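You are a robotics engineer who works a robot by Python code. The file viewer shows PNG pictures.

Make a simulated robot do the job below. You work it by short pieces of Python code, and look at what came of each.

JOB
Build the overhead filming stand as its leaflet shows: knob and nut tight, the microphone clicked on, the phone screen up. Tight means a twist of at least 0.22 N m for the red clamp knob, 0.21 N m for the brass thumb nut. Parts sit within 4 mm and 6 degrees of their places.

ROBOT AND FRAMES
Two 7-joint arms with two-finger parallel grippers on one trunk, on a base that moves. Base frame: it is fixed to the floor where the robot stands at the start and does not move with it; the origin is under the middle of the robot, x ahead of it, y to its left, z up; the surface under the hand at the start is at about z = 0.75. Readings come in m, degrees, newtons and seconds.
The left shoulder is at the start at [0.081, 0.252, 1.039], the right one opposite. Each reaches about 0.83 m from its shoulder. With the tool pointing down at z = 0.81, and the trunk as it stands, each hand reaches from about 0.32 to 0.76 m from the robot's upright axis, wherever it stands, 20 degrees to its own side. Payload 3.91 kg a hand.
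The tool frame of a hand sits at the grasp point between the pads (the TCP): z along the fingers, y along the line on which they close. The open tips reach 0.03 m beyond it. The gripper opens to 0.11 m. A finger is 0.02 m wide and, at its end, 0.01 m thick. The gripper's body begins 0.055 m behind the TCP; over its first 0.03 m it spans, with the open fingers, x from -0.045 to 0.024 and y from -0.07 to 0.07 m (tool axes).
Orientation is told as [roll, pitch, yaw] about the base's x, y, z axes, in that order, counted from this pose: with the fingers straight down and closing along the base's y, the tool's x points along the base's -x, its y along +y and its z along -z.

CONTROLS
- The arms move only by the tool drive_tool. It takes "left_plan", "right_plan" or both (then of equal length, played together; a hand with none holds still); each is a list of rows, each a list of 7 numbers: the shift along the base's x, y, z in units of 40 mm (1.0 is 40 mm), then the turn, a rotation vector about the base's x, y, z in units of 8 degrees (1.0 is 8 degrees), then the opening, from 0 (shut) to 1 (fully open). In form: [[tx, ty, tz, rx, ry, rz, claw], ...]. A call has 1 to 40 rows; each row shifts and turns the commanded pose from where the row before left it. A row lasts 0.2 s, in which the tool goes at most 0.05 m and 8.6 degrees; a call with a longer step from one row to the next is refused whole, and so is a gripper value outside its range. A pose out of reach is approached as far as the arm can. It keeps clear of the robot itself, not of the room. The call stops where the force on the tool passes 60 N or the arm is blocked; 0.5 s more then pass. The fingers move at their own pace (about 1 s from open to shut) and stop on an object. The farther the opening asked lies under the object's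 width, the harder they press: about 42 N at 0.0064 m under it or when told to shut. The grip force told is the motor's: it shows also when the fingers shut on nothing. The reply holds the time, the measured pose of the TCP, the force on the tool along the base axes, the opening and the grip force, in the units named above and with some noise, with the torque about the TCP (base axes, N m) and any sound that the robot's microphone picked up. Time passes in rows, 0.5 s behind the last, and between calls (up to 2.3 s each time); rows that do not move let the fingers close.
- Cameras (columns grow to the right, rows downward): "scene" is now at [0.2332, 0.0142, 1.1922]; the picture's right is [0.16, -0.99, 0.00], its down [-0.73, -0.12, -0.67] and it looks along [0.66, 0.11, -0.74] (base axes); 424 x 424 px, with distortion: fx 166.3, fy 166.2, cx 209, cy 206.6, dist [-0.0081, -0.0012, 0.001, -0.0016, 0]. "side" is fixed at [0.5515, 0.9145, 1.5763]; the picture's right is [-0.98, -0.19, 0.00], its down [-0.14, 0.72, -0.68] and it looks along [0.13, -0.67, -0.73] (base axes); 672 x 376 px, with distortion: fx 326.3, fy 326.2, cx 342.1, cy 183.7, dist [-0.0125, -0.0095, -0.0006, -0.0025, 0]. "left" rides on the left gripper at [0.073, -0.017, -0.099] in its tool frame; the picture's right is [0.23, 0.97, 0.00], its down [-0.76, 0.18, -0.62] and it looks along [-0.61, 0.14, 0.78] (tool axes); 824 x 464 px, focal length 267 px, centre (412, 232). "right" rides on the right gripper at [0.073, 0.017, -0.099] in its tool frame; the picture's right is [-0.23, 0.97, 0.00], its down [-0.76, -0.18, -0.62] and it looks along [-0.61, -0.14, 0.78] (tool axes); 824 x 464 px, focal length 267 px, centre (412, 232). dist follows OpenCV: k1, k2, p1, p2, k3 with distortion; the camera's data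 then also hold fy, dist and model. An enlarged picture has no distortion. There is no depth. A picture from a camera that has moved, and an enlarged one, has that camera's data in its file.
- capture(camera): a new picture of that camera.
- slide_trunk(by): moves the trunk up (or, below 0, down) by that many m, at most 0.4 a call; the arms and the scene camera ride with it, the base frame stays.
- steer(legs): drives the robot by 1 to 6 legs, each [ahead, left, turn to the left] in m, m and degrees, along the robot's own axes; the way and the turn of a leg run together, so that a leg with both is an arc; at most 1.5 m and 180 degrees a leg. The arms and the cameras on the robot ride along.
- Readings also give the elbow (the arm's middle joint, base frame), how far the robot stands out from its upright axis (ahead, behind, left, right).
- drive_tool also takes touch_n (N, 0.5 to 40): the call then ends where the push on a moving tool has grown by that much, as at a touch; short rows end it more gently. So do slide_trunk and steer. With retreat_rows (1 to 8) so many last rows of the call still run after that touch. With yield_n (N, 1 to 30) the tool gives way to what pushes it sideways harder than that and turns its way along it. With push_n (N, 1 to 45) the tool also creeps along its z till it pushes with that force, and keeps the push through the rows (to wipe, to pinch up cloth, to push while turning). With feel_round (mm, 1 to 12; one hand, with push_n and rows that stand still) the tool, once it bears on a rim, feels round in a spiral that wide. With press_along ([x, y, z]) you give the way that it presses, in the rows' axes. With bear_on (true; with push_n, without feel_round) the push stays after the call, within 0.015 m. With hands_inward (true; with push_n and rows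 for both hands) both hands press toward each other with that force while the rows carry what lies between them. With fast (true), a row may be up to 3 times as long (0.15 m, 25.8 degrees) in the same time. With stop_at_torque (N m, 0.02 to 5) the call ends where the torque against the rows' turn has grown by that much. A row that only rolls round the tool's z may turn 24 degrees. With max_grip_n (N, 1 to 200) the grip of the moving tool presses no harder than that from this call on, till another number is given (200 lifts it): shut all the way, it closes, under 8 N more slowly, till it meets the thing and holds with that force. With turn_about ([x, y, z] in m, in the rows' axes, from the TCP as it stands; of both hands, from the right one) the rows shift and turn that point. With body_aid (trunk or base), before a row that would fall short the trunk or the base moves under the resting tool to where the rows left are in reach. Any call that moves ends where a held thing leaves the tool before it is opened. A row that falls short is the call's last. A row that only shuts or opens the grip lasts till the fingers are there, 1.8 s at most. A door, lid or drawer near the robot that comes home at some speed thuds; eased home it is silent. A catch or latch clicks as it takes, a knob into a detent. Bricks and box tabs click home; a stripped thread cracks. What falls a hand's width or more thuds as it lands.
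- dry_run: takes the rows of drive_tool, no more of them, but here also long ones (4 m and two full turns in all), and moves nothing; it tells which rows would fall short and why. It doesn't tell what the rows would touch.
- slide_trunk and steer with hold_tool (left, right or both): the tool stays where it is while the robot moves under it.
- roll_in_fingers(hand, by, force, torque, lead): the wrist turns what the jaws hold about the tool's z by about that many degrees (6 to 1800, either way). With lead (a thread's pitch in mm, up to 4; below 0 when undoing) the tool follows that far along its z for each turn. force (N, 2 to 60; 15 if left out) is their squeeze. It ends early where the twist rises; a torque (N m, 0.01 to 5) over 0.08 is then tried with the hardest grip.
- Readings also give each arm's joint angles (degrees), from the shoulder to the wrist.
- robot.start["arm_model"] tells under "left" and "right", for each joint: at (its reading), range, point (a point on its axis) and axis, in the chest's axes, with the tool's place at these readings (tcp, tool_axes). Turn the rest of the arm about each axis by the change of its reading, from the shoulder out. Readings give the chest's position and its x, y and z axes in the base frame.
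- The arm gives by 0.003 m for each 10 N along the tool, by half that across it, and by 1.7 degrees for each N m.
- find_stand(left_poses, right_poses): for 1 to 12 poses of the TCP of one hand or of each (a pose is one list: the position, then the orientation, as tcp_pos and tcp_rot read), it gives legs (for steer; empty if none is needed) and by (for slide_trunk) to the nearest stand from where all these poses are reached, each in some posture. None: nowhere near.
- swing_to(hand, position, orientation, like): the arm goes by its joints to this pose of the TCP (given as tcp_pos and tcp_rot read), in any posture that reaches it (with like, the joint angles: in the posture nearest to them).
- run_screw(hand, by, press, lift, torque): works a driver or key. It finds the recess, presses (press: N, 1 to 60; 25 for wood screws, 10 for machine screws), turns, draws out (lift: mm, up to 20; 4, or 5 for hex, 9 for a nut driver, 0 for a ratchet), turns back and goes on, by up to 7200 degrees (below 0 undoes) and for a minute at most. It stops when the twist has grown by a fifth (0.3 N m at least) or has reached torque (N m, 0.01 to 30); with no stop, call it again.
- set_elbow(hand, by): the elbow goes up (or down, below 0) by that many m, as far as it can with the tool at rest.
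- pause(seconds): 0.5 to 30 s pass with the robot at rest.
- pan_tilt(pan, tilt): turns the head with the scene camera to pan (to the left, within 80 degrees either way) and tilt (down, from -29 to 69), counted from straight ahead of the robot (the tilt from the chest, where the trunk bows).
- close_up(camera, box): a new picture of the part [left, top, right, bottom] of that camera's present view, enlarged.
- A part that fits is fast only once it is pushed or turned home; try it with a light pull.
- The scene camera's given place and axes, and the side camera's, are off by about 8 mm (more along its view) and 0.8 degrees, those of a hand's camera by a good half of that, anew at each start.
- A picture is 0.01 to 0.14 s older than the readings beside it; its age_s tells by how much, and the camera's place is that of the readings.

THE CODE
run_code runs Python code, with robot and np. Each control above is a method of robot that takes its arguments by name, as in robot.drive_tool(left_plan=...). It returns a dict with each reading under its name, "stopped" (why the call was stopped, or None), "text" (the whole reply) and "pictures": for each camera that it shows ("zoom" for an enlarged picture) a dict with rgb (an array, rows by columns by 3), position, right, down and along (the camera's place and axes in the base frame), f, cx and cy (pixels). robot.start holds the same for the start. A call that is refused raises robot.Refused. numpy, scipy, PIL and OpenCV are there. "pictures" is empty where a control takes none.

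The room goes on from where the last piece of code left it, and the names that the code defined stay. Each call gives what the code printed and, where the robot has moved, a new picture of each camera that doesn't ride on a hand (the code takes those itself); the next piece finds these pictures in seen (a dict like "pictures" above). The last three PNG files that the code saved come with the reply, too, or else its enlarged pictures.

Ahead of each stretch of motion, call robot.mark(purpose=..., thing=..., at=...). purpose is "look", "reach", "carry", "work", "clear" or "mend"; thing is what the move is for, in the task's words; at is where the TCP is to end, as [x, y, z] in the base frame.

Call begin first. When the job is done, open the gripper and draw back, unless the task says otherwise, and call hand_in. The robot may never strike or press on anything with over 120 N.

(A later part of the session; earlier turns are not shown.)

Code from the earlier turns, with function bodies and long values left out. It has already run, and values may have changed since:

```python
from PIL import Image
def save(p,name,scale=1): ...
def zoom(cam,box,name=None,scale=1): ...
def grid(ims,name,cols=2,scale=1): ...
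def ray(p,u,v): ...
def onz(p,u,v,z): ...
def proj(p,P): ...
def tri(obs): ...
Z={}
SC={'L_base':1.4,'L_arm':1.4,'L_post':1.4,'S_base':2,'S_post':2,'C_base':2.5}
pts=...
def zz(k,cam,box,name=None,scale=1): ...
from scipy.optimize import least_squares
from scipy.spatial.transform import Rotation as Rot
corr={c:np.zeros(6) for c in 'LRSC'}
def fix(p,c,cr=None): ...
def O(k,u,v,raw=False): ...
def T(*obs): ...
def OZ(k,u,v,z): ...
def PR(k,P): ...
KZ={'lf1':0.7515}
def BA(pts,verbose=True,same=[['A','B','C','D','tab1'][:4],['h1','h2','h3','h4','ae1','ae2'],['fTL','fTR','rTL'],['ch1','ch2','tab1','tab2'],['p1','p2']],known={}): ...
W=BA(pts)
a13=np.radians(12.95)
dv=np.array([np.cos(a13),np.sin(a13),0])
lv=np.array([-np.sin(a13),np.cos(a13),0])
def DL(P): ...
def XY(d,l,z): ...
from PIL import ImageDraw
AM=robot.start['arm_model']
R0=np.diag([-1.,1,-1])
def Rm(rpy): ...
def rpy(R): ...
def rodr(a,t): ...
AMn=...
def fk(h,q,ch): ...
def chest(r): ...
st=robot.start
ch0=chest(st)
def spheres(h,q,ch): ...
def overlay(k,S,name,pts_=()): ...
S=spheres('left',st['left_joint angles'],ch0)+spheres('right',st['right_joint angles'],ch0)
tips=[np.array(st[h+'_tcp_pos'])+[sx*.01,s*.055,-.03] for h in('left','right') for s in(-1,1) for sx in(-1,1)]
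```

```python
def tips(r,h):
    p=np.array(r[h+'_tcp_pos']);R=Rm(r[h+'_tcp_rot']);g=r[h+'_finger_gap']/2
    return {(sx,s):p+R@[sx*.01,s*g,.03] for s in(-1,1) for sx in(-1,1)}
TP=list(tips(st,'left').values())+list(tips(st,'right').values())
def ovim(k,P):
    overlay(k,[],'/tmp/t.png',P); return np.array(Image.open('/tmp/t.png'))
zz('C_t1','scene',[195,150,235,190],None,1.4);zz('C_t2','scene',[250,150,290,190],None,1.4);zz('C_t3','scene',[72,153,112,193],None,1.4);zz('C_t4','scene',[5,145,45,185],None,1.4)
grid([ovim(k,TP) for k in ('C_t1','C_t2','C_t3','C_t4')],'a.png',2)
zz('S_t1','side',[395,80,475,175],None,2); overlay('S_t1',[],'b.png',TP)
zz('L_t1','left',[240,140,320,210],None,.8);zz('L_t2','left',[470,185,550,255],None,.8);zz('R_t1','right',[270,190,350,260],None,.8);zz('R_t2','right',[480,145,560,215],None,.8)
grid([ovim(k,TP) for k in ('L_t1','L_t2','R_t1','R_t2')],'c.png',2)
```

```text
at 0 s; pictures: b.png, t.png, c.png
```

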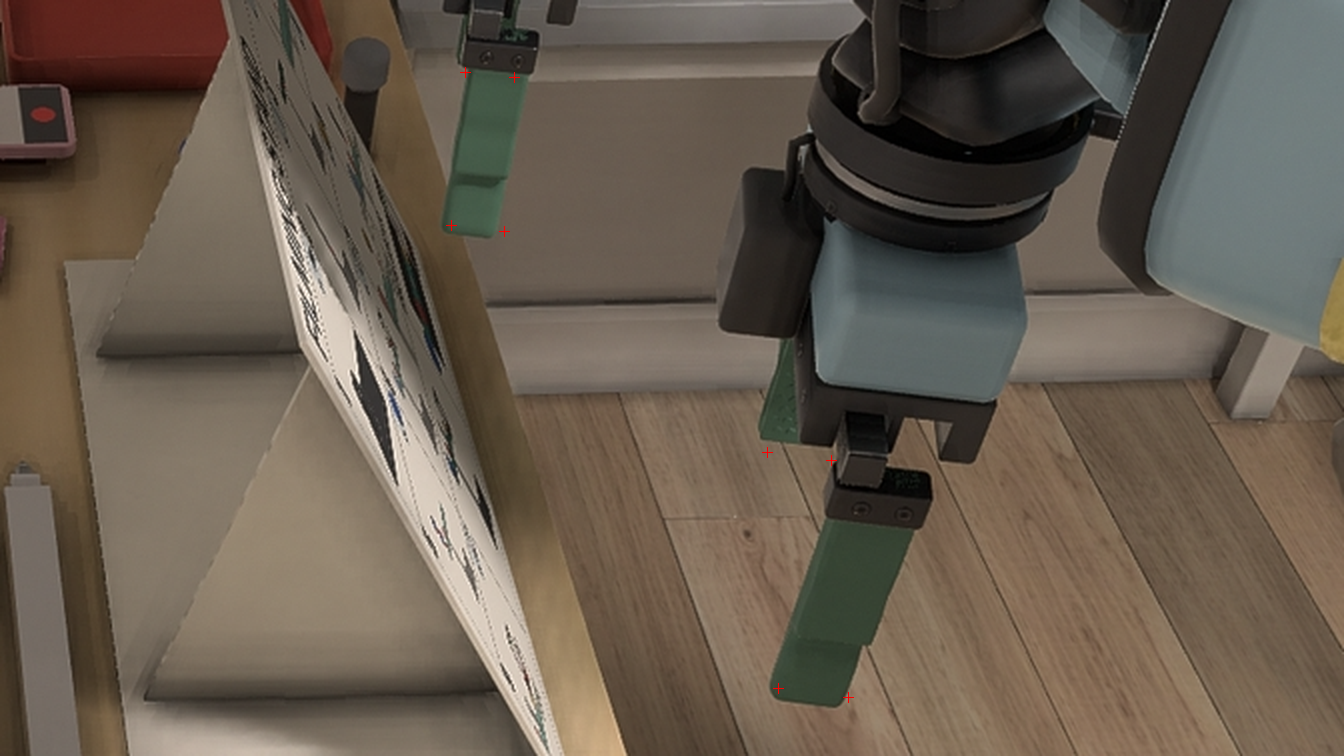

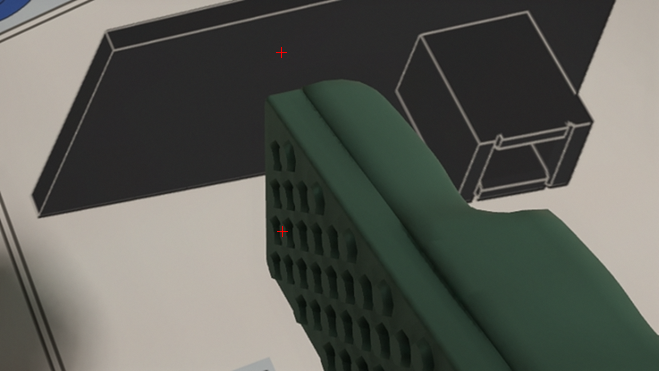

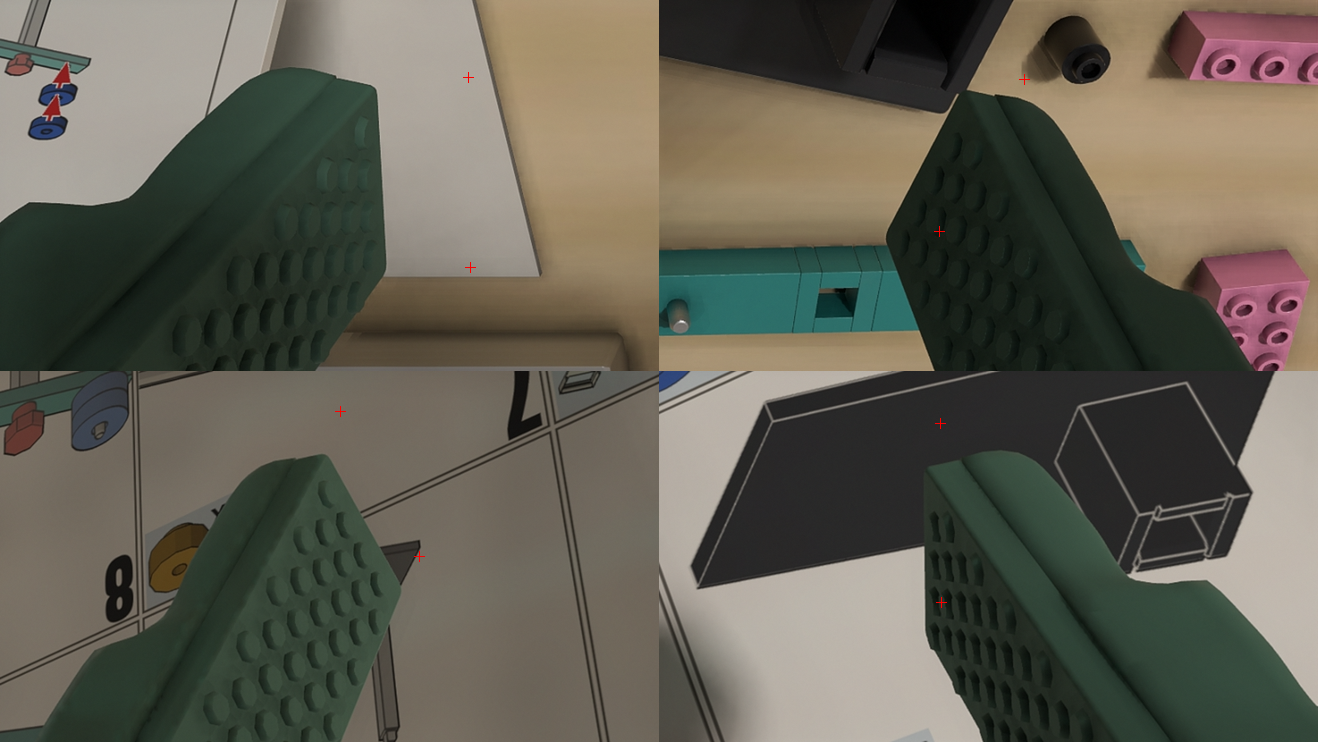

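```python
def ovim(k,P=(),lines=(),gain=1.0):
    a=Z[k]['rgb']
    if gain!=1: a=(255*(a/255.)**(1/gain)).astype(np.uint8)
    im=Image.fromarray(a).resize((int(a.shape[1]*SC[k]),int(a.shape[0]*SC[k])),Image.LANCZOS); d=ImageDraw.Draw(im)
    for X in P:
        u,v=PR(k,X); d.line([u-5,v,u+5,v],fill=(255,0,0)); d.line([u,v-5,u,v+5],fill=(255,0,0))
    for L in lines: d.line([tuple(x) for x in PR(k,np.array(L))],fill=(255,255,0))
    return np.array(im)
grid([ovim(k,TP,gain=1.5) for k in ('C_t1','C_t2','C_t3','C_t4')],'a.png',2)
print([Z[k]['rgb'].shape for k in ('C_t1','L_t1')])
```

```text
[(424, 424, 3), (464, 824, 3)]
at 0 s; pictures: a.png
```

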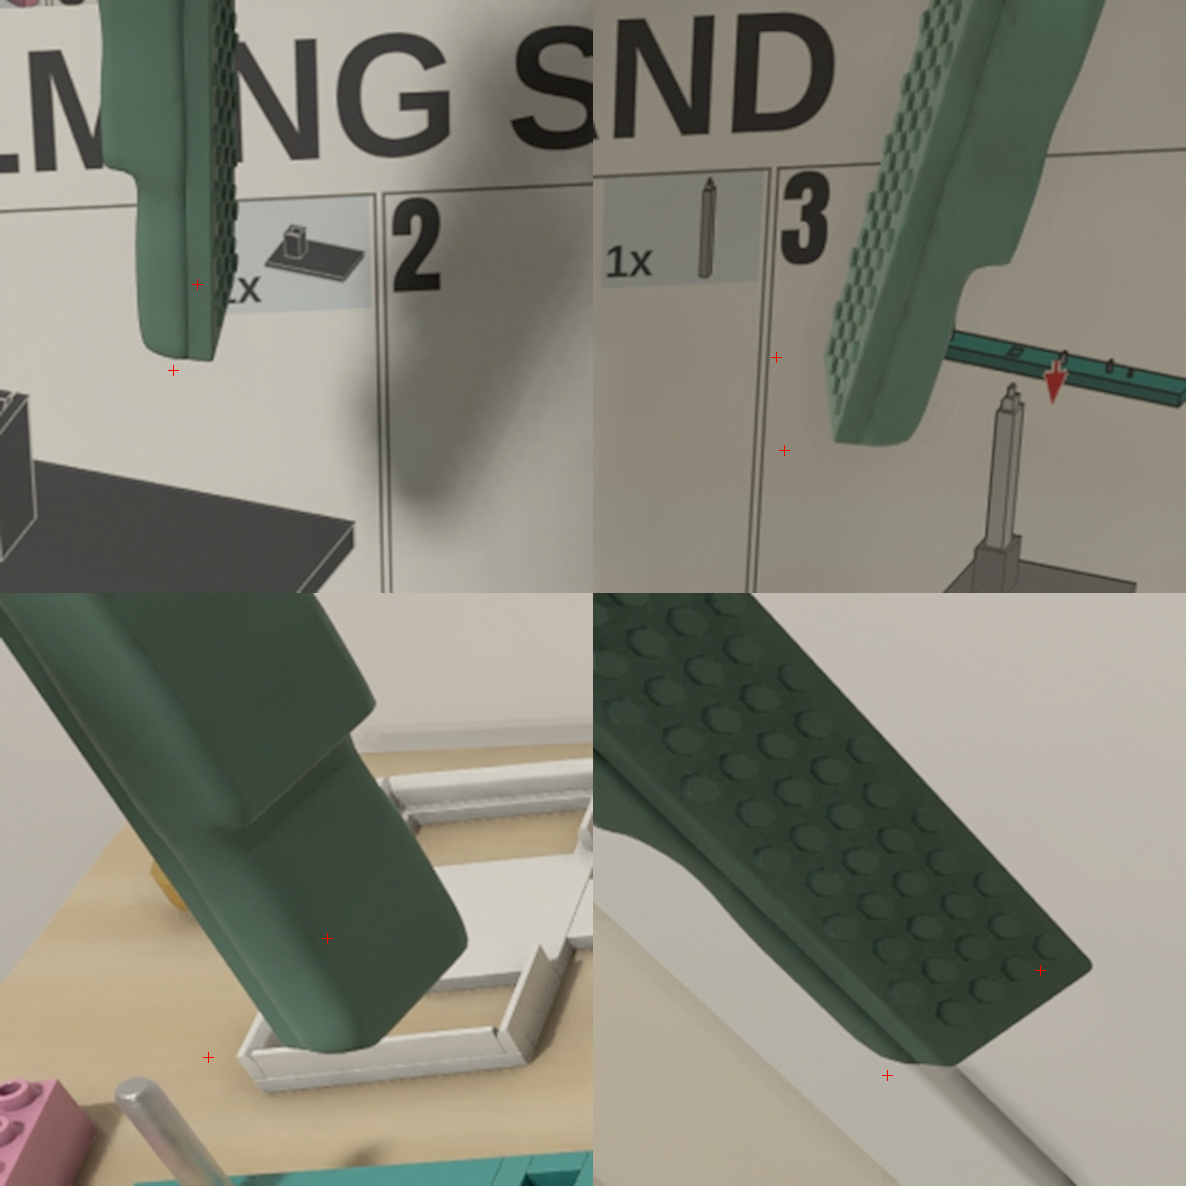

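```python
TIPOBS=[]  # (picture,u,v,reading,hand,sx,s)
for k,u,v,h,sx,s in [('C_t1',213,360,'right',1,1),('C_t1',235,278,'right',-1,1),('C_t2',242,442,'right',1,-1),('C_t2',231,358,'right',-1,-1),('C_t4',360,474,'left',1,1),('C_t4',501,374,'left',-1,1),
 ('L_t1',377,87,'left',1,-1),('L_t1',386,272,'left',-1,-1),('L_t2',304,90,'left',1,1),('L_t2',227,238,'left',-1,1),
 ('R_t1',327,83,'right',1,-1),('R_t1',402,221,'right',-1,-1),('R_t2',265,96,'right',1,1),('R_t2',268,269,'right',-1,1),('S_t1',759,439,'left',-1,-1)]:
    TIPOBS.append((k,u,v,st,h,sx,s))
SAME=[['A','B','C','D'],['h1','h2','h3','h4','ae1','ae2'],['fTL','fTR','rTL'],['ch1','ch2','tab1','tab2'],['p1','p2']]
tipp=np.zeros(3)
def BA(pts,verbose=True):
    global tipp
    names=list(pts); X0=np.array([T(*pts[k])[0] for k in names])
    sig={'L':([.003,.003,.006],.0048),'R':([.003,.003,.006],.0048),'S':([.006,.006,.014],.009),'C':([.006,.006,.014],.009)}
    def res(x):
        cr={c:x[6*i:6*i+6] for i,c in enumerate('LRSC')}; tp=x[24:27]
        X=x[27:].reshape(-1,3); r=[]; F={}
        def ob(k,u,v,P,sm=.0004):
            if k not in F: F[k]=fix(Z[k],k[0],cr[k[0]])
            _,uu,vv=O(k,u,v,True); dist=np.linalg.norm(P-F[k]['position'])
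            return list((proj(F[k],P)-[uu,vv])/np.hypot(1.5/SC[k],sm*F[k]['f']/dist))
        for n,P in zip(names,X):
            for k,u,v in pts[n]: r+=ob(k,u,v,P)
            if n in KZ: r.append((P[2]-KZ[n])/0.003)
        for k,u,v,rd,h,sx,s in TIPOBS:
            P=np.array(rd[h+'_tcp_pos'])+Rm(rd[h+'_tcp_rot'])@[sx*(.01+tp[0]),s*(rd[h+'_finger_gap']/2+tp[1]),.03+tp[2]]
            r+=ob(k,u,v,P,.0004)
        r+=list(tp/[.0007,.0007,.0015])
        for g in SAME:
            zs=np.array([X[names.index(n),2] for n in g if n in names]); 
            if len(zs): r+=list((zs-zs.mean())/0.0006)
        for c in 'LRSC': r+=list(cr[c][:3]/sig[c][0])+list(cr[c][3:]/sig[c][1])
        return np.array(r)
    s=least_squares(res,np.r_[np.concatenate([corr[c] for c in 'LRSC']),tipp,X0.ravel()],loss='soft_l1',f_scale=2.0,x_scale=0.001,max_nfev=25)
    for i,c in enumerate('LRSC'): corr[c]=s.x[6*i:6*i+6]
    tipp=s.x[24:27]
    cov=np.linalg.inv(s.jac.T@s.jac); sd=np.sqrt(np.diag(cov))
    print('cost',s.cost,len(s.fun),'tip',tipp*1000)
    for i,c in enumerate('LRSC'): print(c,corr[c][:3]*1000,np.degrees(corr[c][3:]))
    out={}
    for j,n in enumerate(names):
        out[n]=s.x[27+3*j:30+3*j]
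        if verbose: print(n,out[n],DL(out[n])[:2],max(T(*pts[n])[1]),(sd[27+3*j:30+3*j]*1000).round(1))
    return out
W=BA(pts)
```

```text
cost 42.826577871031645 263 tip [-0.305   1.0414 -0.5447]
L [ 7.6165 -1.113   7.2302] [ 0.2576 -0.2032 -0.1298]
R [ 1.3849 -2.7479 -5.713 ] [0.104  0.1354 0.3393]
S [ 1.4447  3.1997 -4.5408] [-0.3655  0.2856 -0.2026]
C [ -5.1661  -5.268  -24.942 ] [-0.0464 -0.1452  0.2451]
A [0.4256 0.2913 0.7599] [0.4801 0.1885] 0.0011 [0.8 0.8 1.6]
B [0.425  0.4902 0.7605] [0.524  0.3825] 0.0003 [1.  1.2 1.6]
C [0.5436 0.4913 0.7599] [0.6398 0.357 ] 0.0001 [1.1 1.3 1.7]
D [0.544  0.2913 0.7596] [0.5954 0.162 ] 0.0014 [1.  0.8 1.6]
pin_s [0.6668 0.3458 0.7703] [0.7273 0.1876] 0.0003 [1.2 1.1 1.7]
stud [0.66   0.3708 0.7766] [0.7263 0.2134] 0.0007 [1.2 1.1 1.7]
micpin [0.645  0.427  0.7747] [0.7243 0.2716] 0.0003 [1.2 1.2 1.7]
tall [0.6084 0.5652 0.8064] [0.7196 0.4145] 0.0 [1.3 1.5 1.7]
h1 [0.6244 0.4769 0.7632] [0.7154 0.3248] 0.0006 [1.2 1.3 1.7]
h2 [0.621  0.4906 0.763 ] [0.7152 0.3389] 0.0004 [1.2 1.4 1.7]
h3 [0.6352 0.4941 0.763 ] [0.7298 0.3392] 0.0008 [1.3 1.4 1.7]
h4 [0.6384 0.4805 0.7632] [0.7298 0.3252] 0.0004 [1.3 1.4 1.7]
ae1 [0.6716 0.2732 0.7628] [0.7157 0.1157] 0.0001 [1.4 1.  1.8]
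ae2 [0.699  0.2806 0.7632] [0.7441 0.1168] 0.0001 [1.5 1.1 1.8]
so1 [0.4644 0.4238 0.8236] [0.5475 0.3089] 0.0009 [0.9 1.  1.6]
so2 [0.4649 0.46   0.8213] [0.5561 0.3441] 0.0005 [0.9 1.1 1.6]
so4 [0.5032 0.4236 0.8215] [0.5853 0.3001] 0.0006 [0.9 1.  1.6]
p1 [0.6131 0.1923 0.7706] [0.6406 0.05  ] 0.0003 [1.2 0.9 1.9]
p2 [0.6336 0.1969 0.7705] [0.6616 0.0499] 0.0001 [1.2 1.  1.9]
lf1 [0.595  0.1641 0.7507] [0.6167 0.0266] 0.0 [1.2 1.  1.9]
lf2 [0.6644 0.2345 0.7529] [0.7    0.0796] 0.0012 [1.3 1.  1.9]
ch1 [0.771  0.5245 0.7516] [0.8689 0.3384] 0.0005 [1.6 1.6 1.9]
ch2 [0.7629 0.5493 0.7516] [0.8666 0.3644] 0.0005 [1.6 1.7 1.9]
w [0.7756 0.4113 0.7653] [0.848 0.227] 0.0003 [1.6 1.4 1.9]
knob [0.8493 0.4332 0.7744] [0.9248 0.2318] 0.0014 [1.9 1.6 2.1]
fTL [0.5559 0.157  1.0133] [0.5769 0.0285] 0.0003 [1.2 0.9 1.5]
fTR [ 0.651  -0.2579  1.0142] [ 0.5766 -0.3972] 0.0002 [1.9 1.5 1.6]
fBL [0.407  0.1199 0.7546] [0.4236 0.0257] 0.0019 [1.  0.8 2.2]
rTL [0.8131 0.27   1.014 ] [0.8529 0.0809] 0.0001 [1.8 1.3 1.6]
tab1 [0.7607 0.506  0.7504] [0.8547 0.3227] 0.0009 [1.6 1.6 1.9]
tab2 [0.7893 0.5161 0.7514] [0.8849 0.3261] 0.0005 [1.7 1.6 1.9]
at 0 s; pictures: none, as the robot has not moved
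```

```python
import time
from scipy.spatial.transform import Slerp
from scipy.ndimage import gaussian_filter1d
cur=dict(st)
def upd(r):
    for k,v in r.items():
        if k not in('pictures',): cur[k]=v
    return r
def pose(h): return np.array(cur[h+'_tcp_pos'],float),Rm(cur[h+'_tcp_rot'])
grip={'left':1.0,'right':1.0}
def plan(h,wps,v=.035,w=7.,start=None,round_=.02,n=None,ease=True):
    """wps: (pos,R,claw); None keeps. Returns poses and rows of a rounded, eased path"""
    p,R=start if start is not None else pose(h); g=grip[h]
    Ps=[p];Rs=[R];Gs=[g]
    for a,b,c in wps:
        Ps.append(Ps[-1] if a is None else np.array(a,float)); Rs.append(Rs[-1] if b is None else b); Gs.append(Gs[-1] if c is None else c)
    seg=[max(np.linalg.norm(Ps[i+1]-Ps[i])/v,np.degrees(Rot.from_matrix(Rs[i+1]@Rs[i].T).magnitude())/w,1e-3) for i in range(len(wps))]
    t=np.r_[0,np.cumsum(seg)]; M=600; s=np.linspace(0,t[-1],M)
    P=np.stack([np.interp(s,t,np.array(Ps)[:,i]) for i in range(3)],1)
    Q=Slerp(t,Rot.from_matrix(Rs))(np.clip(s,0,t[-1])).as_quat()
    for i in range(1,M):
        if Q[i]@Q[i-1]<0: Q[i]*=-1
    if len(wps)>1 and round_>0:
        sg=round_/v/t[-1]*M
        def sm(A):
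            B=np.r_[2*A[0]-A[:0:-1],A,2*A[-1]-A[-2::-1]]; return gaussian_filter1d(B,sg,axis=0)[M-1:2*M-1]
        P=sm(P); Q=sm(Q)
    N=n or int(np.ceil(t[-1]+(1.5 if ease else 0)))
    wt=np.ones(N)
    if ease and N>=4: wt[0]=wt[-1]=.4; wt[1]=wt[-2]=.85
    u=np.cumsum(wt)/wt.sum()*(M-1); poses=[];rows=[];pp,RR=p,R
    for x in u:
        i=min(int(x),M-2); f=x-i; p2=P[i]*(1-f)+P[i+1]*f; R2=Rot.from_quat(Q[i]*(1-f)+Q[i+1]*f).as_matrix()
        gg=float(np.interp(x/(M-1)*t[-1],t,Gs))
        rows.append([*map(float,(p2-pp)/.04),*map(float,np.degrees(Rot.from_matrix(R2@RR.T).as_rotvec())/8),min(1.,max(0.,gg))]); poses.append((p2,R2,gg)); pp,RR=p2,R2
    return poses,rows
def show(r,hs=('left','right')):
    print('stopped:',r.get('stopped'))
    extra=[l for l in r['text'].split('\n') if not l.startswith(('left_','right_','time_s','trunk t','robot x','stands','chest','head'))]
    if extra: print(' | '.join(extra))
    for h in hs: print(h,*[np.array(r[h+k]) for k in('_tcp_pos','_tcp_rot','_contact_force','_torque','_finger_gap','_grip_force','_joint angles','_elbow')],'DL',DL(np.array(r[h+'_tcp_pos'])))
def drive(h,rows,quiet=False,**kw):
    r=upd(robot.drive_tool(**{h+'_plan':rows},**kw)); grip[h]=rows[-1][6]
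    if not quiet: show(r,(h,))
    return r
def ik(h,p,R,q0,ch,elz=None,it=60):
    q=np.array(q0,float); rng=AMn[h]['rng']
    for k in range(it):
        p1,R1,Ps,As=fk(h,q,ch); e=np.r_[p-p1,.2*Rot.from_matrix(R@R1.T).as_rotvec()]
        J=np.r_[np.cross(As,p1-Ps).T,.2*As.T]
        if elz is not None:
            Je=np.cross(As,Ps[3]-Ps).T[2].copy(); Je[3:]=0; J=np.r_[J,[.05*Je]]; e=np.r_[e,.05*np.clip(elz-Ps[3][2],-.03,.03)]
        for _ in range(3):
            dq=np.degrees(J.T@np.linalg.solve(J@J.T+1e-5*np.eye(len(e)),e)); dq*=min(1,12/max(abs(dq).max(),1e-9))
            bad=((q<=rng[:,0]+2)&(dq<0))|((q>=rng[:,1]-2)&(dq>0))
            if not bad.any(): break
            J[:,bad]=0
        q=np.clip(q+dq,rng[:,0]+2,rng[:,1]-2)
        if abs(dq).max()<.02: break
    p1,R1,Ps,As=fk(h,q,ch)
    return q,np.linalg.norm(p-p1)+.2*Rot.from_matrix(R@R1.T).magnitude()
from scipy.spatial import cKDTree
def quad(a,b,c,step=.008):
    n=int(np.linalg.norm(b-a)/step)+2;m=int(np.linalg.norm(c-a)/step)+2
    return (a+np.linspace(0,1,n)[:,None,None]*(b-a)+np.linspace(0,1,m)[None,:,None]*(c-a)).reshape(-1,3)
def tria(a,b,c):
    return np.array([a+(b-a)*i+(c-a)*j for i in np.linspace(0,1,30) for j in np.linspace(0,1,30) if i+j<=1.001])
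OB={}
def setob(n,P): OB[n]=cKDTree(P)
setob('front',np.r_[quad(XY(.4236,.028,.75),XY(.4236,-.397,.75),XY(.577,.028,1.014)),*[tria(XY(.43,l,.75),XY(.607,l,.75),XY(.53,l,.93)) for l in(-.057,-.312)]])
setob('rear',quad(XY(.70,.081,.75),XY(.70,-.345,.75),XY(.853,.081,1.014)))
setob('wall',quad(XY(.985,.9,.75),XY(.985,-.9,.75),XY(.985,.9,1.4),.012))
setob('table',quad(XY(.393,.55,.75),XY(.393,-1.2,.75),XY(.98,.55,.75),.012))
def clear(h,q,ch):
    S=spheres(h,q,ch); C=np.array([s[0] for s in S]); r=np.array([s[1] for s in S]); out={}
    for n,t in OB.items():
        d=t.query(C)[0]-r; i=d.argmin(); out[n]=(round(float(d[i]),3),S[i][2])
    return out
def check(h,poses,q0=None,ch=None,pr=True):
    q=np.array(cur[h+'_joint angles']) if q0 is None else q0; ch=ch or chest(cur); best={};emax=0
    for i,(p,R,g) in enumerate(poses):
        q,e=ik(h,p,R,q,ch); emax=max(emax,e)
        for n,(d,s) in clear(h,q,ch).items():
            if n not in best or d<best[n][0]: best[n]=(d,s,i)
    if pr: print('err %.4f'%emax,'q',q.round(),'elbow',fk(h,q,ch)[2][3],{n:v for n,v in best.items() if v[0]<.08})
    return q
def Ry_(yaw,tilt=0,roll=0): # yaw about vertical, tilt about the tool's closing axis (+: wrist leans to the camera side)
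    return Rm([0,0,yaw])@Rot.from_euler('y',-tilt,degrees=True).as_matrix()
zz('C_r','scene',[315,185,395,265],'a.png',2.2)
zz('C_low','scene',[0,200,424,424],'b.png',2.2)
zz('R_mic','right',[80,160,240,310],'c.png',1.3)
Rw=Ry_(103,18); print(Rw[:,2],Rw[:,0])
ps,rows=plan('right',[(XY(.45,-.35,1.05),Ry_(60,8),.8),(XY(.52,-.50,.90),Rw,.7)])
check('right',ps); print(robot.dry_run(right_plan=rows))
```

```text
[-0.0695  0.3011 -0.9511] [ 0.2139 -0.9267 -0.309 ]
err 0.2781 q [ 168.   47. -145.  116. -112.   42. -170.] elbow [ 0.2705 -0.4813  1.1902] {'front': (0.035, 'body', 15)}
{'stopped': None, 'text': 'right hand would fall short: row 9, 10, 11, 12, 13, 14, 15, 16, 17 (row 9: joint 6, 7 at its end (1 is at the shoulder); short by 0.009 m and 2.0 degrees; another posture of the arm reaches the last pose; with body_aid the robot looks for a place from which the rows are in reach)', 'right hand would fall short': 'row 9, 10, 11, 12, 13, 14, 15, 16, 17 (row 9: joint 6, 7 at its end (1 is at the shoulder); short by 0.009 m and 2.0 degrees; another posture of the arm reaches the last pose; with body_aid the robot looks for a place from which the rows are in reach)', 'pictures': {}}
at 0 s; pictures: scene, side, a.png, b.png, c.png
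```

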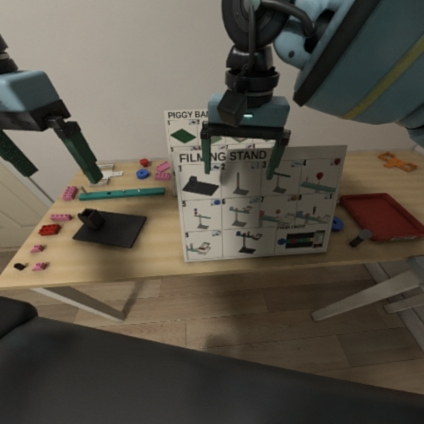

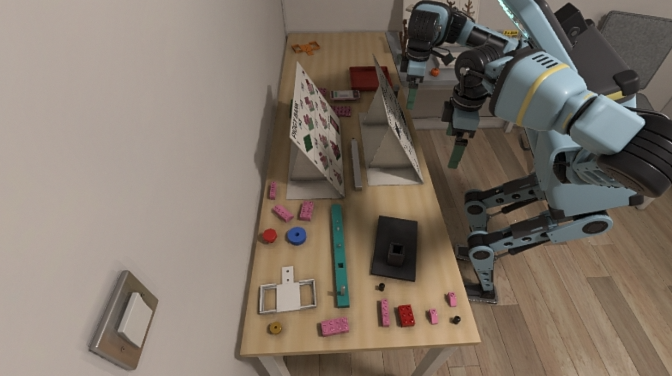

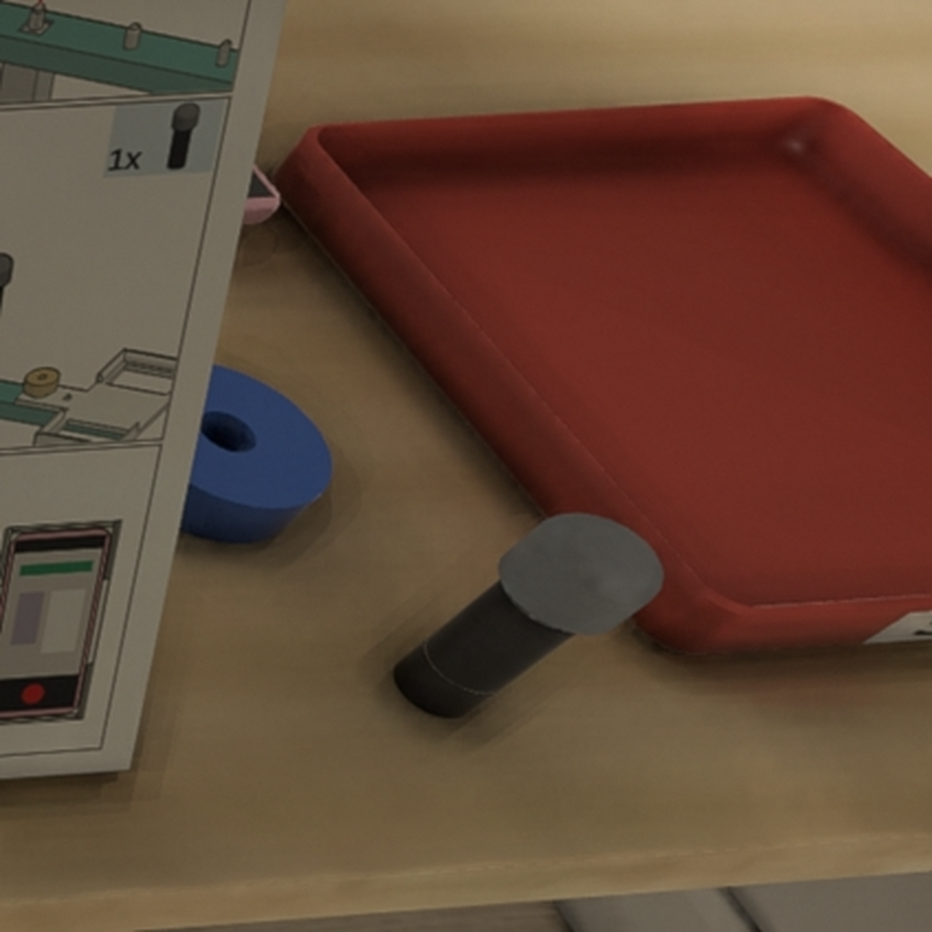

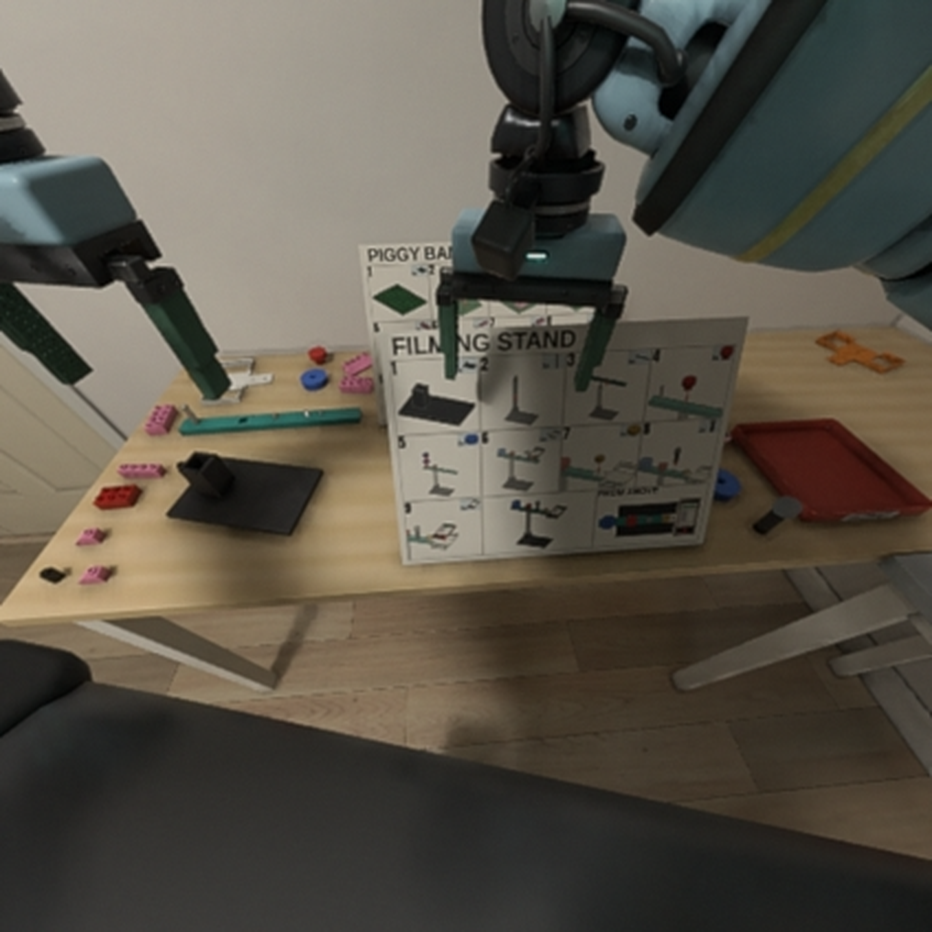

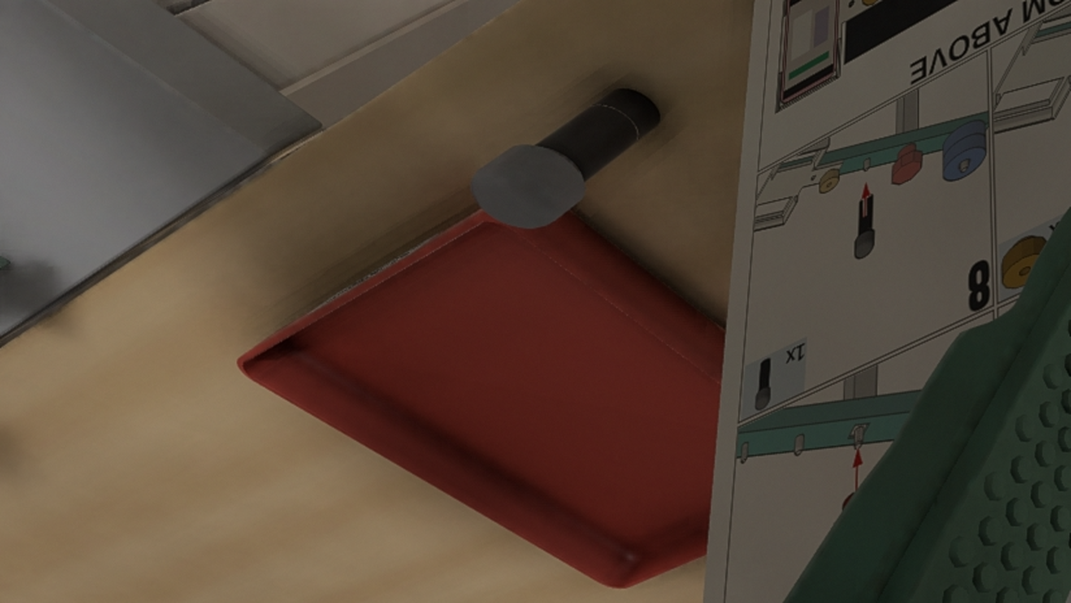

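```python
def pr(n,P): 
    if isinstance(P,tuple): print(n,P[0],'DL',DL(P[0]),P[1])
    else: print(n,P,'DL',DL(P))
pr('mic head',T(('C_r',581,573),('R_mic',528,186),('S_t1',365,64)))
pr('mic foot',OZ('C_r',436,683,.75)); pr('mic foot',OZ('R_mic',632,112,.75))
pr('w2',OZ('C_r',228,432,.766)); pr('w2 edge',OZ('C_r',331,463,.766))
pr('tray fl',OZ('C_r',715,603,.77)); pr('tray bl',OZ('C_r',315,128,.77)); pr('phone corner',OZ('C_r',281,203,.765))
pr('leg L',OZ('C_low',268,688,0)); pr('leg grey',OZ('C_low',682,684,0)); pr('grey corner',T(('C_low',885,557),('R_mic',325,127)))
pr('grey corner',OZ('R_mic',325,127,.745))
# robot: hip, knee, chest edge
def ony(k,u,v,y):
    o,d=ray(*O(k,u,v)); return o+d*(y-o[1])/d[1]
for n,(u,v,y) in dict(hip=(1110,535,.17),knee=(841,596,.17),ankle=(858,680,.14),kneefront=(813,590,.15),belly=(972,380,.17),belly2=(1000,500,.17)).items(): pr(n,ony('S_rob',u,v,y))
for (u,v) in [(100,682),(400,737),(700,808),(920,855),(85,660)]:
    o,d=ray(*O('C_low',u,v)); dc=ch0[1].T@d; oc=ch0[1].T@(o-ch0[0]); print(oc,[oc+dc*(zz_-oc[2])/dc[2] for zz_ in(.06,.09)])
zz('S_wall','side',[180,200,330,376],'a.png',1.5)
```

```text
mic head [ 0.5443 -0.386   0.8069] DL [ 0.4439 -0.4982  0.8069] [0.0007, 0.0013, 0.0008]
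mic foot [ 0.5453 -0.3856  0.75  ] DL [ 0.445 -0.498  0.75 ]
mic foot [ 0.5442 -0.3873  0.75  ] DL [ 0.4436 -0.4994  0.75  ]
w2 [ 0.614  -0.3458  0.766 ] DL [ 0.5209 -0.4746  0.766 ]
w2 edge [ 0.6066 -0.3715  0.766 ] DL [ 0.5079 -0.498   0.766 ]
tray fl [ 0.5692 -0.4531  0.77  ] DL [ 0.4531 -0.5691  0.77  ]
tray bl [ 0.7512 -0.4156  0.77  ] DL [ 0.639  -0.5734  0.77  ]
phone corner [ 0.7175 -0.3961  0.765 ] DL [ 0.6105 -0.5469  0.765 ]
leg L [0.2956 0.584  0.    ] DL [0.419  0.5029 0.    ]
leg grey [ 0.4931 -0.5999  0.    ] DL [ 0.3461 -0.6952  0.    ]
grey corner [ 0.5265 -0.5397  0.7392] DL [ 0.3922 -0.644   0.7392] [0.0061, 0.0061]
grey corner [ 0.5221 -0.5217  0.745 ] DL [ 0.392  -0.6254  0.745 ]
hip [-0.1606  0.17    0.7091] DL [-0.1184  0.2017  0.7091]
knee [0.1297 0.17   0.4461] DL [0.1645 0.1366 0.4461]
ankle [-0.0137  0.14    0.1012] DL [0.018  0.1395 0.1012]
kneefront [0.1683 0.15   0.4206] DL [0.1977 0.1085 0.4206]
belly [0.1327 0.17   0.9595] DL [0.1674 0.1359 0.9595]
belly2 [0.0059 0.17   0.7499] DL [0.0438 0.1644 0.7499]
[0.0386 0.0168 0.2229] [array([0.1493, 0.1889, 0.06  ]), array([0.1289, 0.1572, 0.09  ])]
[0.0386 0.0168 0.2229] [array([0.1527, 0.043 , 0.06  ]), array([0.1317, 0.0382, 0.09  ])]
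[0.0386 0.0168 0.2229] [array([ 0.1497, -0.0794,  0.06  ]), array([ 0.1293, -0.0617,  0.09  ])]
[0.0386 0.0168 0.2229] [array([ 0.1496, -0.1557,  0.06  ]), array([ 0.1291, -0.1239,  0.09  ])]
[0.0386 0.0168 0.2229] [array([0.1578, 0.2083, 0.06  ]), array([0.1359, 0.173 , 0.09  ])]
at 0 s; pictures: a.png
```

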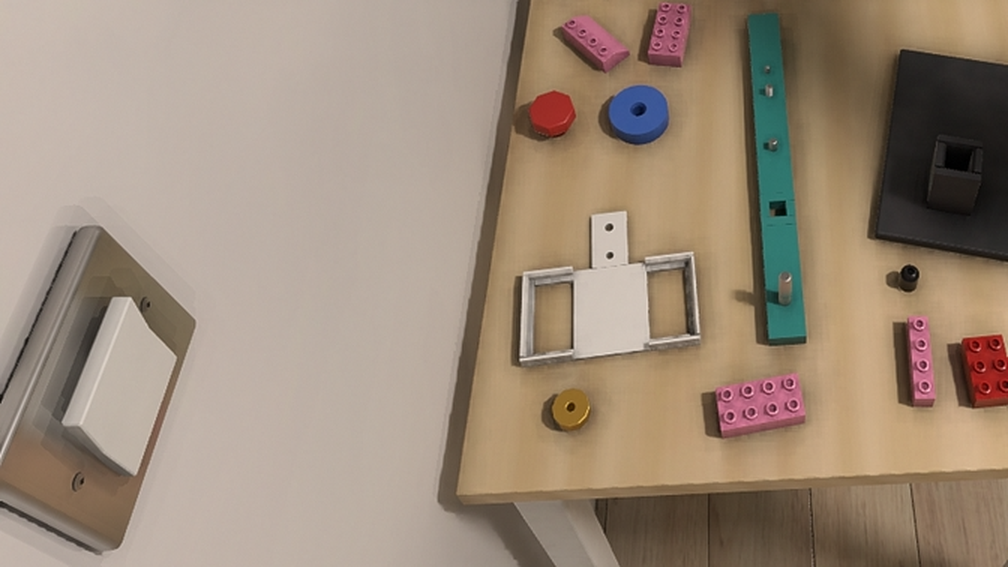

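```python
def boxpts(lo,hi,step=.005):
    ax=[np.linspace(lo[i],hi[i],int((hi[i]-lo[i])/step)+2) for i in range(3)]
    G=np.stack(np.meshgrid(*ax,indexing='ij'),-1).reshape(-1,3)
    return G[((np.isclose(G,lo))|(np.isclose(G,hi))).any(1)]
def handpts(h,gap):
    g=gap/2; P=[]
    for s in(-1,1):
        for lo,hi in (([-.01,g,.005],[.01,g+.01,.03]),([-.011,g,-.055],[.011,g+.015,.005])):
            B=boxpts(np.array(lo),np.array(hi)); B[:,1]*=s; P.append(B)
    nf=sum(len(x) for x in P)
    w=max(.061,g+.015)
    P.append(boxpts(np.array([-.035,-w,-.075]),np.array([.024,w,-.055]),.008)); P.append(boxpts(np.array([-.045,-.061,-.125]),np.array([.024,.061,-.075]),.008))
    cy=-.017 if h=='left' else .017
    P.append(boxpts(np.array([.06,cy-.02,-.13]),np.array([.098,cy+.02,-.088]),.008))
    return np.concatenate(P),nf
def hclear(h,p,R,gap,skip=()):
    H,nf=handpts(h,gap); X=p+H@R.T; out={}
    for n,t in OB.items():
        if n in skip or n=='table': continue
        d=t.query(X)[0]; out[n]=round(float(d.min()),3)
    out['zmin_body']=round(float(X[nf:,2].min()-.75),3)
    return out
def dlbox(d0,d1,l0,l1,z0,z1): 
    B=boxpts(np.array([d0,l0,z0]),np.array([d1,l1,z1]),.004); return B[:,:1]*dv+B[:,1:2]*lv+B[:,2:]*[0,0,1]
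def cyl(c,r,z0,z1): return np.array([[c[0]+q*np.cos(a),c[1]+q*np.sin(a),z] for a in np.linspace(0,6.28,24) for z in np.linspace(z0,z1,int((z1-z0)/.004)+2) for q in ((r,) if z<z1 else (r,r/2,0))])
setob('mic',cyl([.5445,-.386],.014,.75,.822)); setob('tray',dlbox(.445,.645,-.82,-.565,.75,.775)); setob('phone',dlbox(.606,.74,-.548,-.48,.75,.772))
setob('wall',quad(XY(.99,.9,.75),XY(.99,-.9,.75),XY(.99,.9,1.4),.012))
w2=np.array([.614,-.3458,.758])
def elbow_scan(h,p,R,ch,q0,zs):
    out=[]
    for z in zs:
        q,e=ik(h,p,R,q0,ch,elz=z,it=120)
        if e<.002: out.append((q,fk(h,q,ch)[2][3],clear(h,q,ch)))
    return out
for yaw in (-100,-77,-55,-30,-10,13):
  for tilt in (-25,-15,0,15):
    R=Ry_(yaw,tilt); p=w2-R[:,2]*.025
    q,e=ik('right',p,R,st['right_joint angles'],ch0,elz=1.15,it=150); c=clear('right',q,ch0); hc=hclear('right',p,R,.072)
    print(yaw,tilt,'e%.3f'%e,q.round(),c['front'],{k:hc[k] for k in('front','mic','tray','phone')})
o,d=ray(*O('S_wall',120,385)); t=(.99-o@dv)/(d@dv); pr('switch',o+d*t)
```

```text
-100 -25 e0.000 [ 143.   43. -145.   71.  -29.   52.  -85.] (0.05, 'cam') {'front': 0.043, 'mic': 0.001, 'tray': 0.041, 'phone': 0.038}
-100 -15 e0.000 [ 145.   40. -145.   73.  -41.   53.  -73.] (0.033, 'cam') {'front': 0.027, 'mic': 0.005, 'tray': 0.054, 'phone': 0.037}
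-100 0 e0.000 [ 146.   34. -145.   75.  -56.   58.  -58.] (0.02, 'wr') {'front': 0.026, 'mic': 0.016, 'tray': 0.06, 'phone': 0.034}
-100 15 e0.000 [ 144.   27. -145.   73.  -67.   66.  -47.] (-0.032, 'wr') {'front': 0.006, 'mic': 0.03, 'tray': 0.062, 'phone': 0.032}
-77 -25 e0.000 [ 138.   36. -145.   58.  -24.   67. -110.] (0.041, 'cam') {'front': 0.037, 'mic': 0.01, 'tray': 0.048, 'phone': 0.034}
-77 -15 e0.000 [ 142.   36. -145.   66.  -37.   61.  -99.] (0.018, 'cam') {'front': 0.016, 'mic': 0.011, 'tray': 0.063, 'phone': 0.034}
-77 0 e0.000 [ 146.   34. -145.   75.  -56.   58.  -81.] (0.004, 'cam') {'front': 0.002, 'mic': 0.015, 'tray': 0.079, 'phone': 0.035}
-77 15 e0.000 [ 146.   30. -145.   81.  -74.   60.  -64.] (-0.015, 'wr') {'front': 0.011, 'mic': 0.018, 'tray': 0.079, 'phone': 0.035}
-55 -25 e0.000 [ 133.   29. -145.   45.  -24.   80. -131.] (0.035, 'cam') {'front': 0.034, 'mic': 0.016, 'tray': 0.041, 'phone': 0.031}
-55 -15 e0.000 [ 140.   32. -145.   59.  -36.   69. -122.] (0.01, 'cam') {'front': 0.012, 'mic': 0.015, 'tray': 0.054, 'phone': 0.033}
-55 0 e0.000 [ 146.   34. -145.   75.  -56.   58. -103.] (-0.022, 'cam') {'front': 0.002, 'mic': 0.015, 'tray': 0.061, 'phone': 0.037}
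-55 15 e0.000 [ 148.   33. -145.   86.  -80.   55.  -81.] (-0.019, 'cam') {'front': 0.0, 'mic': 0.015, 'tray': 0.063, 'phone': 0.04}
-30 -25 e0.000 [ 128.   22. -145.   31.  -28.   92. -155.] (0.031, 'cam') {'front': 0.023, 'mic': 0.023, 'tray': 0.038, 'phone': 0.043}
-30 -15 e0.000 [ 138.   28. -145.   54.  -37.   75. -145.] (0.015, 'cam') {'front': 0.01, 'mic': 0.024, 'tray': 0.042, 'phone': 0.049}
-30 0 e0.000 [ 146.   34. -145.   75.  -56.   58. -128.] (0.005, 'cam') {'front': 0.004, 'mic': 0.017, 'tray': 0.046, 'phone': 0.055}
-30 15 e0.000 [ 149.   37. -145.   90.  -83.   49. -104.] (0.01, 'cam') {'front': 0.001, 'mic': 0.007, 'tray': 0.049, 'phone': 0.056}
-10 -25 e0.006 [ 128.   19. -145.   30.  -35.   94. -170.] (0.03, 'cam') {'front': 0.03, 'mic': 0.037, 'tray': 0.035, 'phone': 0.046}
-10 -15 e0.000 [ 137.   26. -145.   52.  -41.   77. -162.] (0.027, 'cam') {'front': 0.028, 'mic': 0.037, 'tray': 0.037, 'phone': 0.06}
-10 0 e0.000 [ 146.   34. -145.   75.  -56.   58. -148.] (0.02, 'wr') {'front': 0.014, 'mic': 0.028, 'tray': 0.039, 'phone': 0.07}
-10 15 e0.000 [ 150.   41. -145.   91.  -81.   45. -127.] (0.004, 'body') {'front': 0.003, 'mic': 0.008, 'tray': 0.042, 'phone': 0.07}
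13 -25 e0.041 [ 117.   31.  -93.   47.  -88.  104. -170.] (0.027, 'wr') {'front': 0.041, 'mic': 0.053, 'tray': 0.039, 'phone': 0.048}
13 -15 e0.014 [ 122.   35. -102.   56.  -82.   93. -170.] (0.017, 'wr') {'front': 0.024, 'mic': 0.053, 'tray': 0.039, 'phone': 0.062}
13 0 e0.003 [ 146.   34. -145.   75.  -57.   57. -170.] (0.012, 'body') {'front': 0.017, 'mic': 0.042, 'tray': 0.04, 'phone': 0.074}
13 15 e0.000 [ 150.   43. -145.   90.  -74.   42. -158.] (0.002, 'body') {'front': 0.017, 'mic': 0.02, 'tray': 0.039, 'phone': 0.074}
switch [0.827  0.8214 1.1636] DL [0.99   0.6152 1.1636]
at 0 s; pictures: none, as the robot has not moved
```

```python
Rw=Ry_(-14,-15)
pw=w2-Rw[:,2]*.025
pre=pw+np.array([0,0,.085])+(-.012)*lv
ps,rows=plan('right',[(XY(.475,-.40,1.05),Ry_(-8,-4),.75),(XY(.51,-.505,.99),Ry_(-12,-10),.68),(pre,Rw,.66)],round_=.04)
print(len(rows)); check('right',ps)
def hcheck(h,ps,skip=()):
    best={}
    for i,(p,R,g) in enumerate(ps):
        for n,d in hclear(h,p,R,g*.11,skip).items():
            if n not in best or d<best[n][0]: best[n]=(d,i)
    print('hand',{n:v for n,v in best.items() if v[0]<.06})
hcheck('right',ps)
ps2,rows2=plan('right',[(pw,Rw,.66)],start=(pre,Rw))
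print(robot.dry_run(right_plan=rows+rows2)['text'])
```

```text
18
err 0.0000 q [ 125.   36.  -90.   52.  -82.  104. -149.] elbow [ 0.3668 -0.4243  1.0445] {'front': (0.038, 'body', 15)}
hand {'front': (0.037, 16), 'mic': (0.043, 17)}
every row is in reach
at 0 s; pictures: scene, side
```

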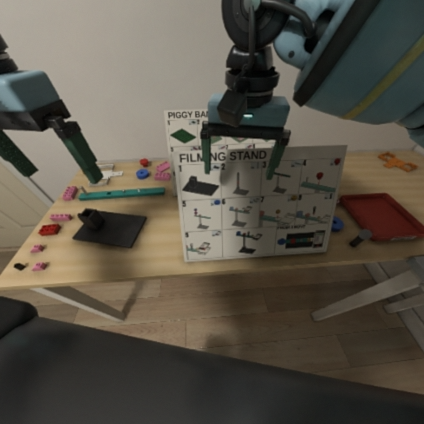

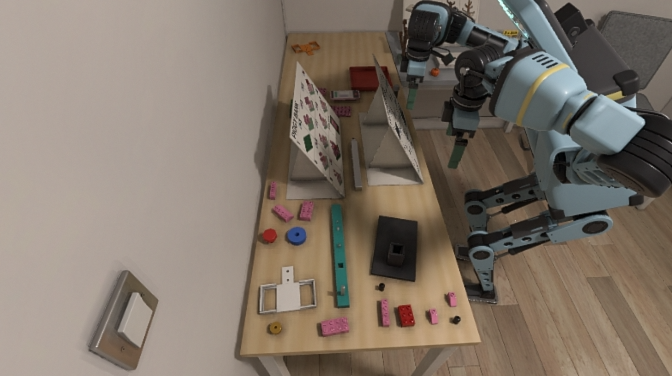

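```python
robot.mark(purpose='reach',thing='blue counterweight',at=list(map(float,pw)))
r=drive('right',rows); print(pre); print(r['text'])
def cap(k,cam,name=None,scale=1):
    Z[k]=robot.capture(camera=cam)['pictures'][cam]; SC[k]=scale
    if name: save(Z[k],name,scale)
    return Z[k]
def zat(k,cam,P,half,name=None,scale=1,gain=1.0):
    c=robot.capture(camera=cam)['pictures'][cam]; F=fix(c,k[0]); u,v=proj(F,P); H,Wd=c['rgb'].shape[:2]
    hp=max(half*F['f']/((np.array(P)-F['position'])@F['along']),H/12); wp=hp*Wd/H
    hp=min(hp,H/2);wp=min(wp,Wd/2)
    u=np.clip(u,wp,Wd-wp);v=np.clip(v,hp,H-hp)
    zz(k,cam,[u-wp,v-hp,u+wp,v+hp],None,scale)
    if name: save(ovim(k,gain=gain),name)
cap('R1','right','a.png',1.5)
zat('R1w','right',w2,.045,'b.png',1.5,1.4)
```

```text
stopped: None
right joints allow a turn about the tool's z of: [330.0, -20.0]
right [ 0.6251 -0.3598  0.8671] [  0.1  14.7 -13.9] [0.5 0.6 0. ] [0.02 0.01 0.  ] 0.0729 0.0 [ 127.9   36.   -97.    51.8  -77.1  101.4 -150. ] [ 0.3688 -0.4237  1.0559] DL [ 0.5286 -0.4907  0.8671]
[ 0.623  -0.3591  0.8671]
time_s: 4.1
left_tcp_pos: [0.3948, 0.2825, 1.0791]
left_tcp_rot: [0.0, 0.0, 0.0]
left_contact_force: [-0.9, -0.4, 1.0]
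left_torque: [0.03, 0.01, -0.01]
left_finger_gap: 0.11
left_grip_force: 0.0
left_joint angles: [18.2, 131.6, 41.3, 115.8, 134.1, -88.2, 46.1]
left_elbow: [0.166, 0.4863, 1.2591]
right_tcp_pos: [0.6251, -0.3598, 0.8671]
right_tcp_rot: [0.1, 14.7, -13.9]
right_contact_force: [0.5, 0.6, 0.0]
right_torque: [0.02, 0.01, 0.0]
right_finger_gap: 0.0729
right_grip_force: 0.0
right_joint angles: [127.9, 36.0, -97.0, 51.8, -77.1, 101.4, -150.0]
right_elbow: [0.3688, -0.4237, 1.0559]
right joints allow a turn about the tool's z of: [330.0, -20.0]
trunk travel left (down, up): [-0.3, 0.214]
robot x, y, heading: [0.0019, 0.0019, 0.4]
stands out: [0.724, 0.316, 0.568, 0.489]
chest position: [0.0649, 0.0007, 1.0488]
chest axes: [[0.8322, 0.0, -0.5545], [0.0, 1.0, 0.0], [0.5545, 0.0, 0.8322]]
head pan, tilt: [9.1, 48.0]
at 4 s; pictures: scene, side, a.png, b.png
```

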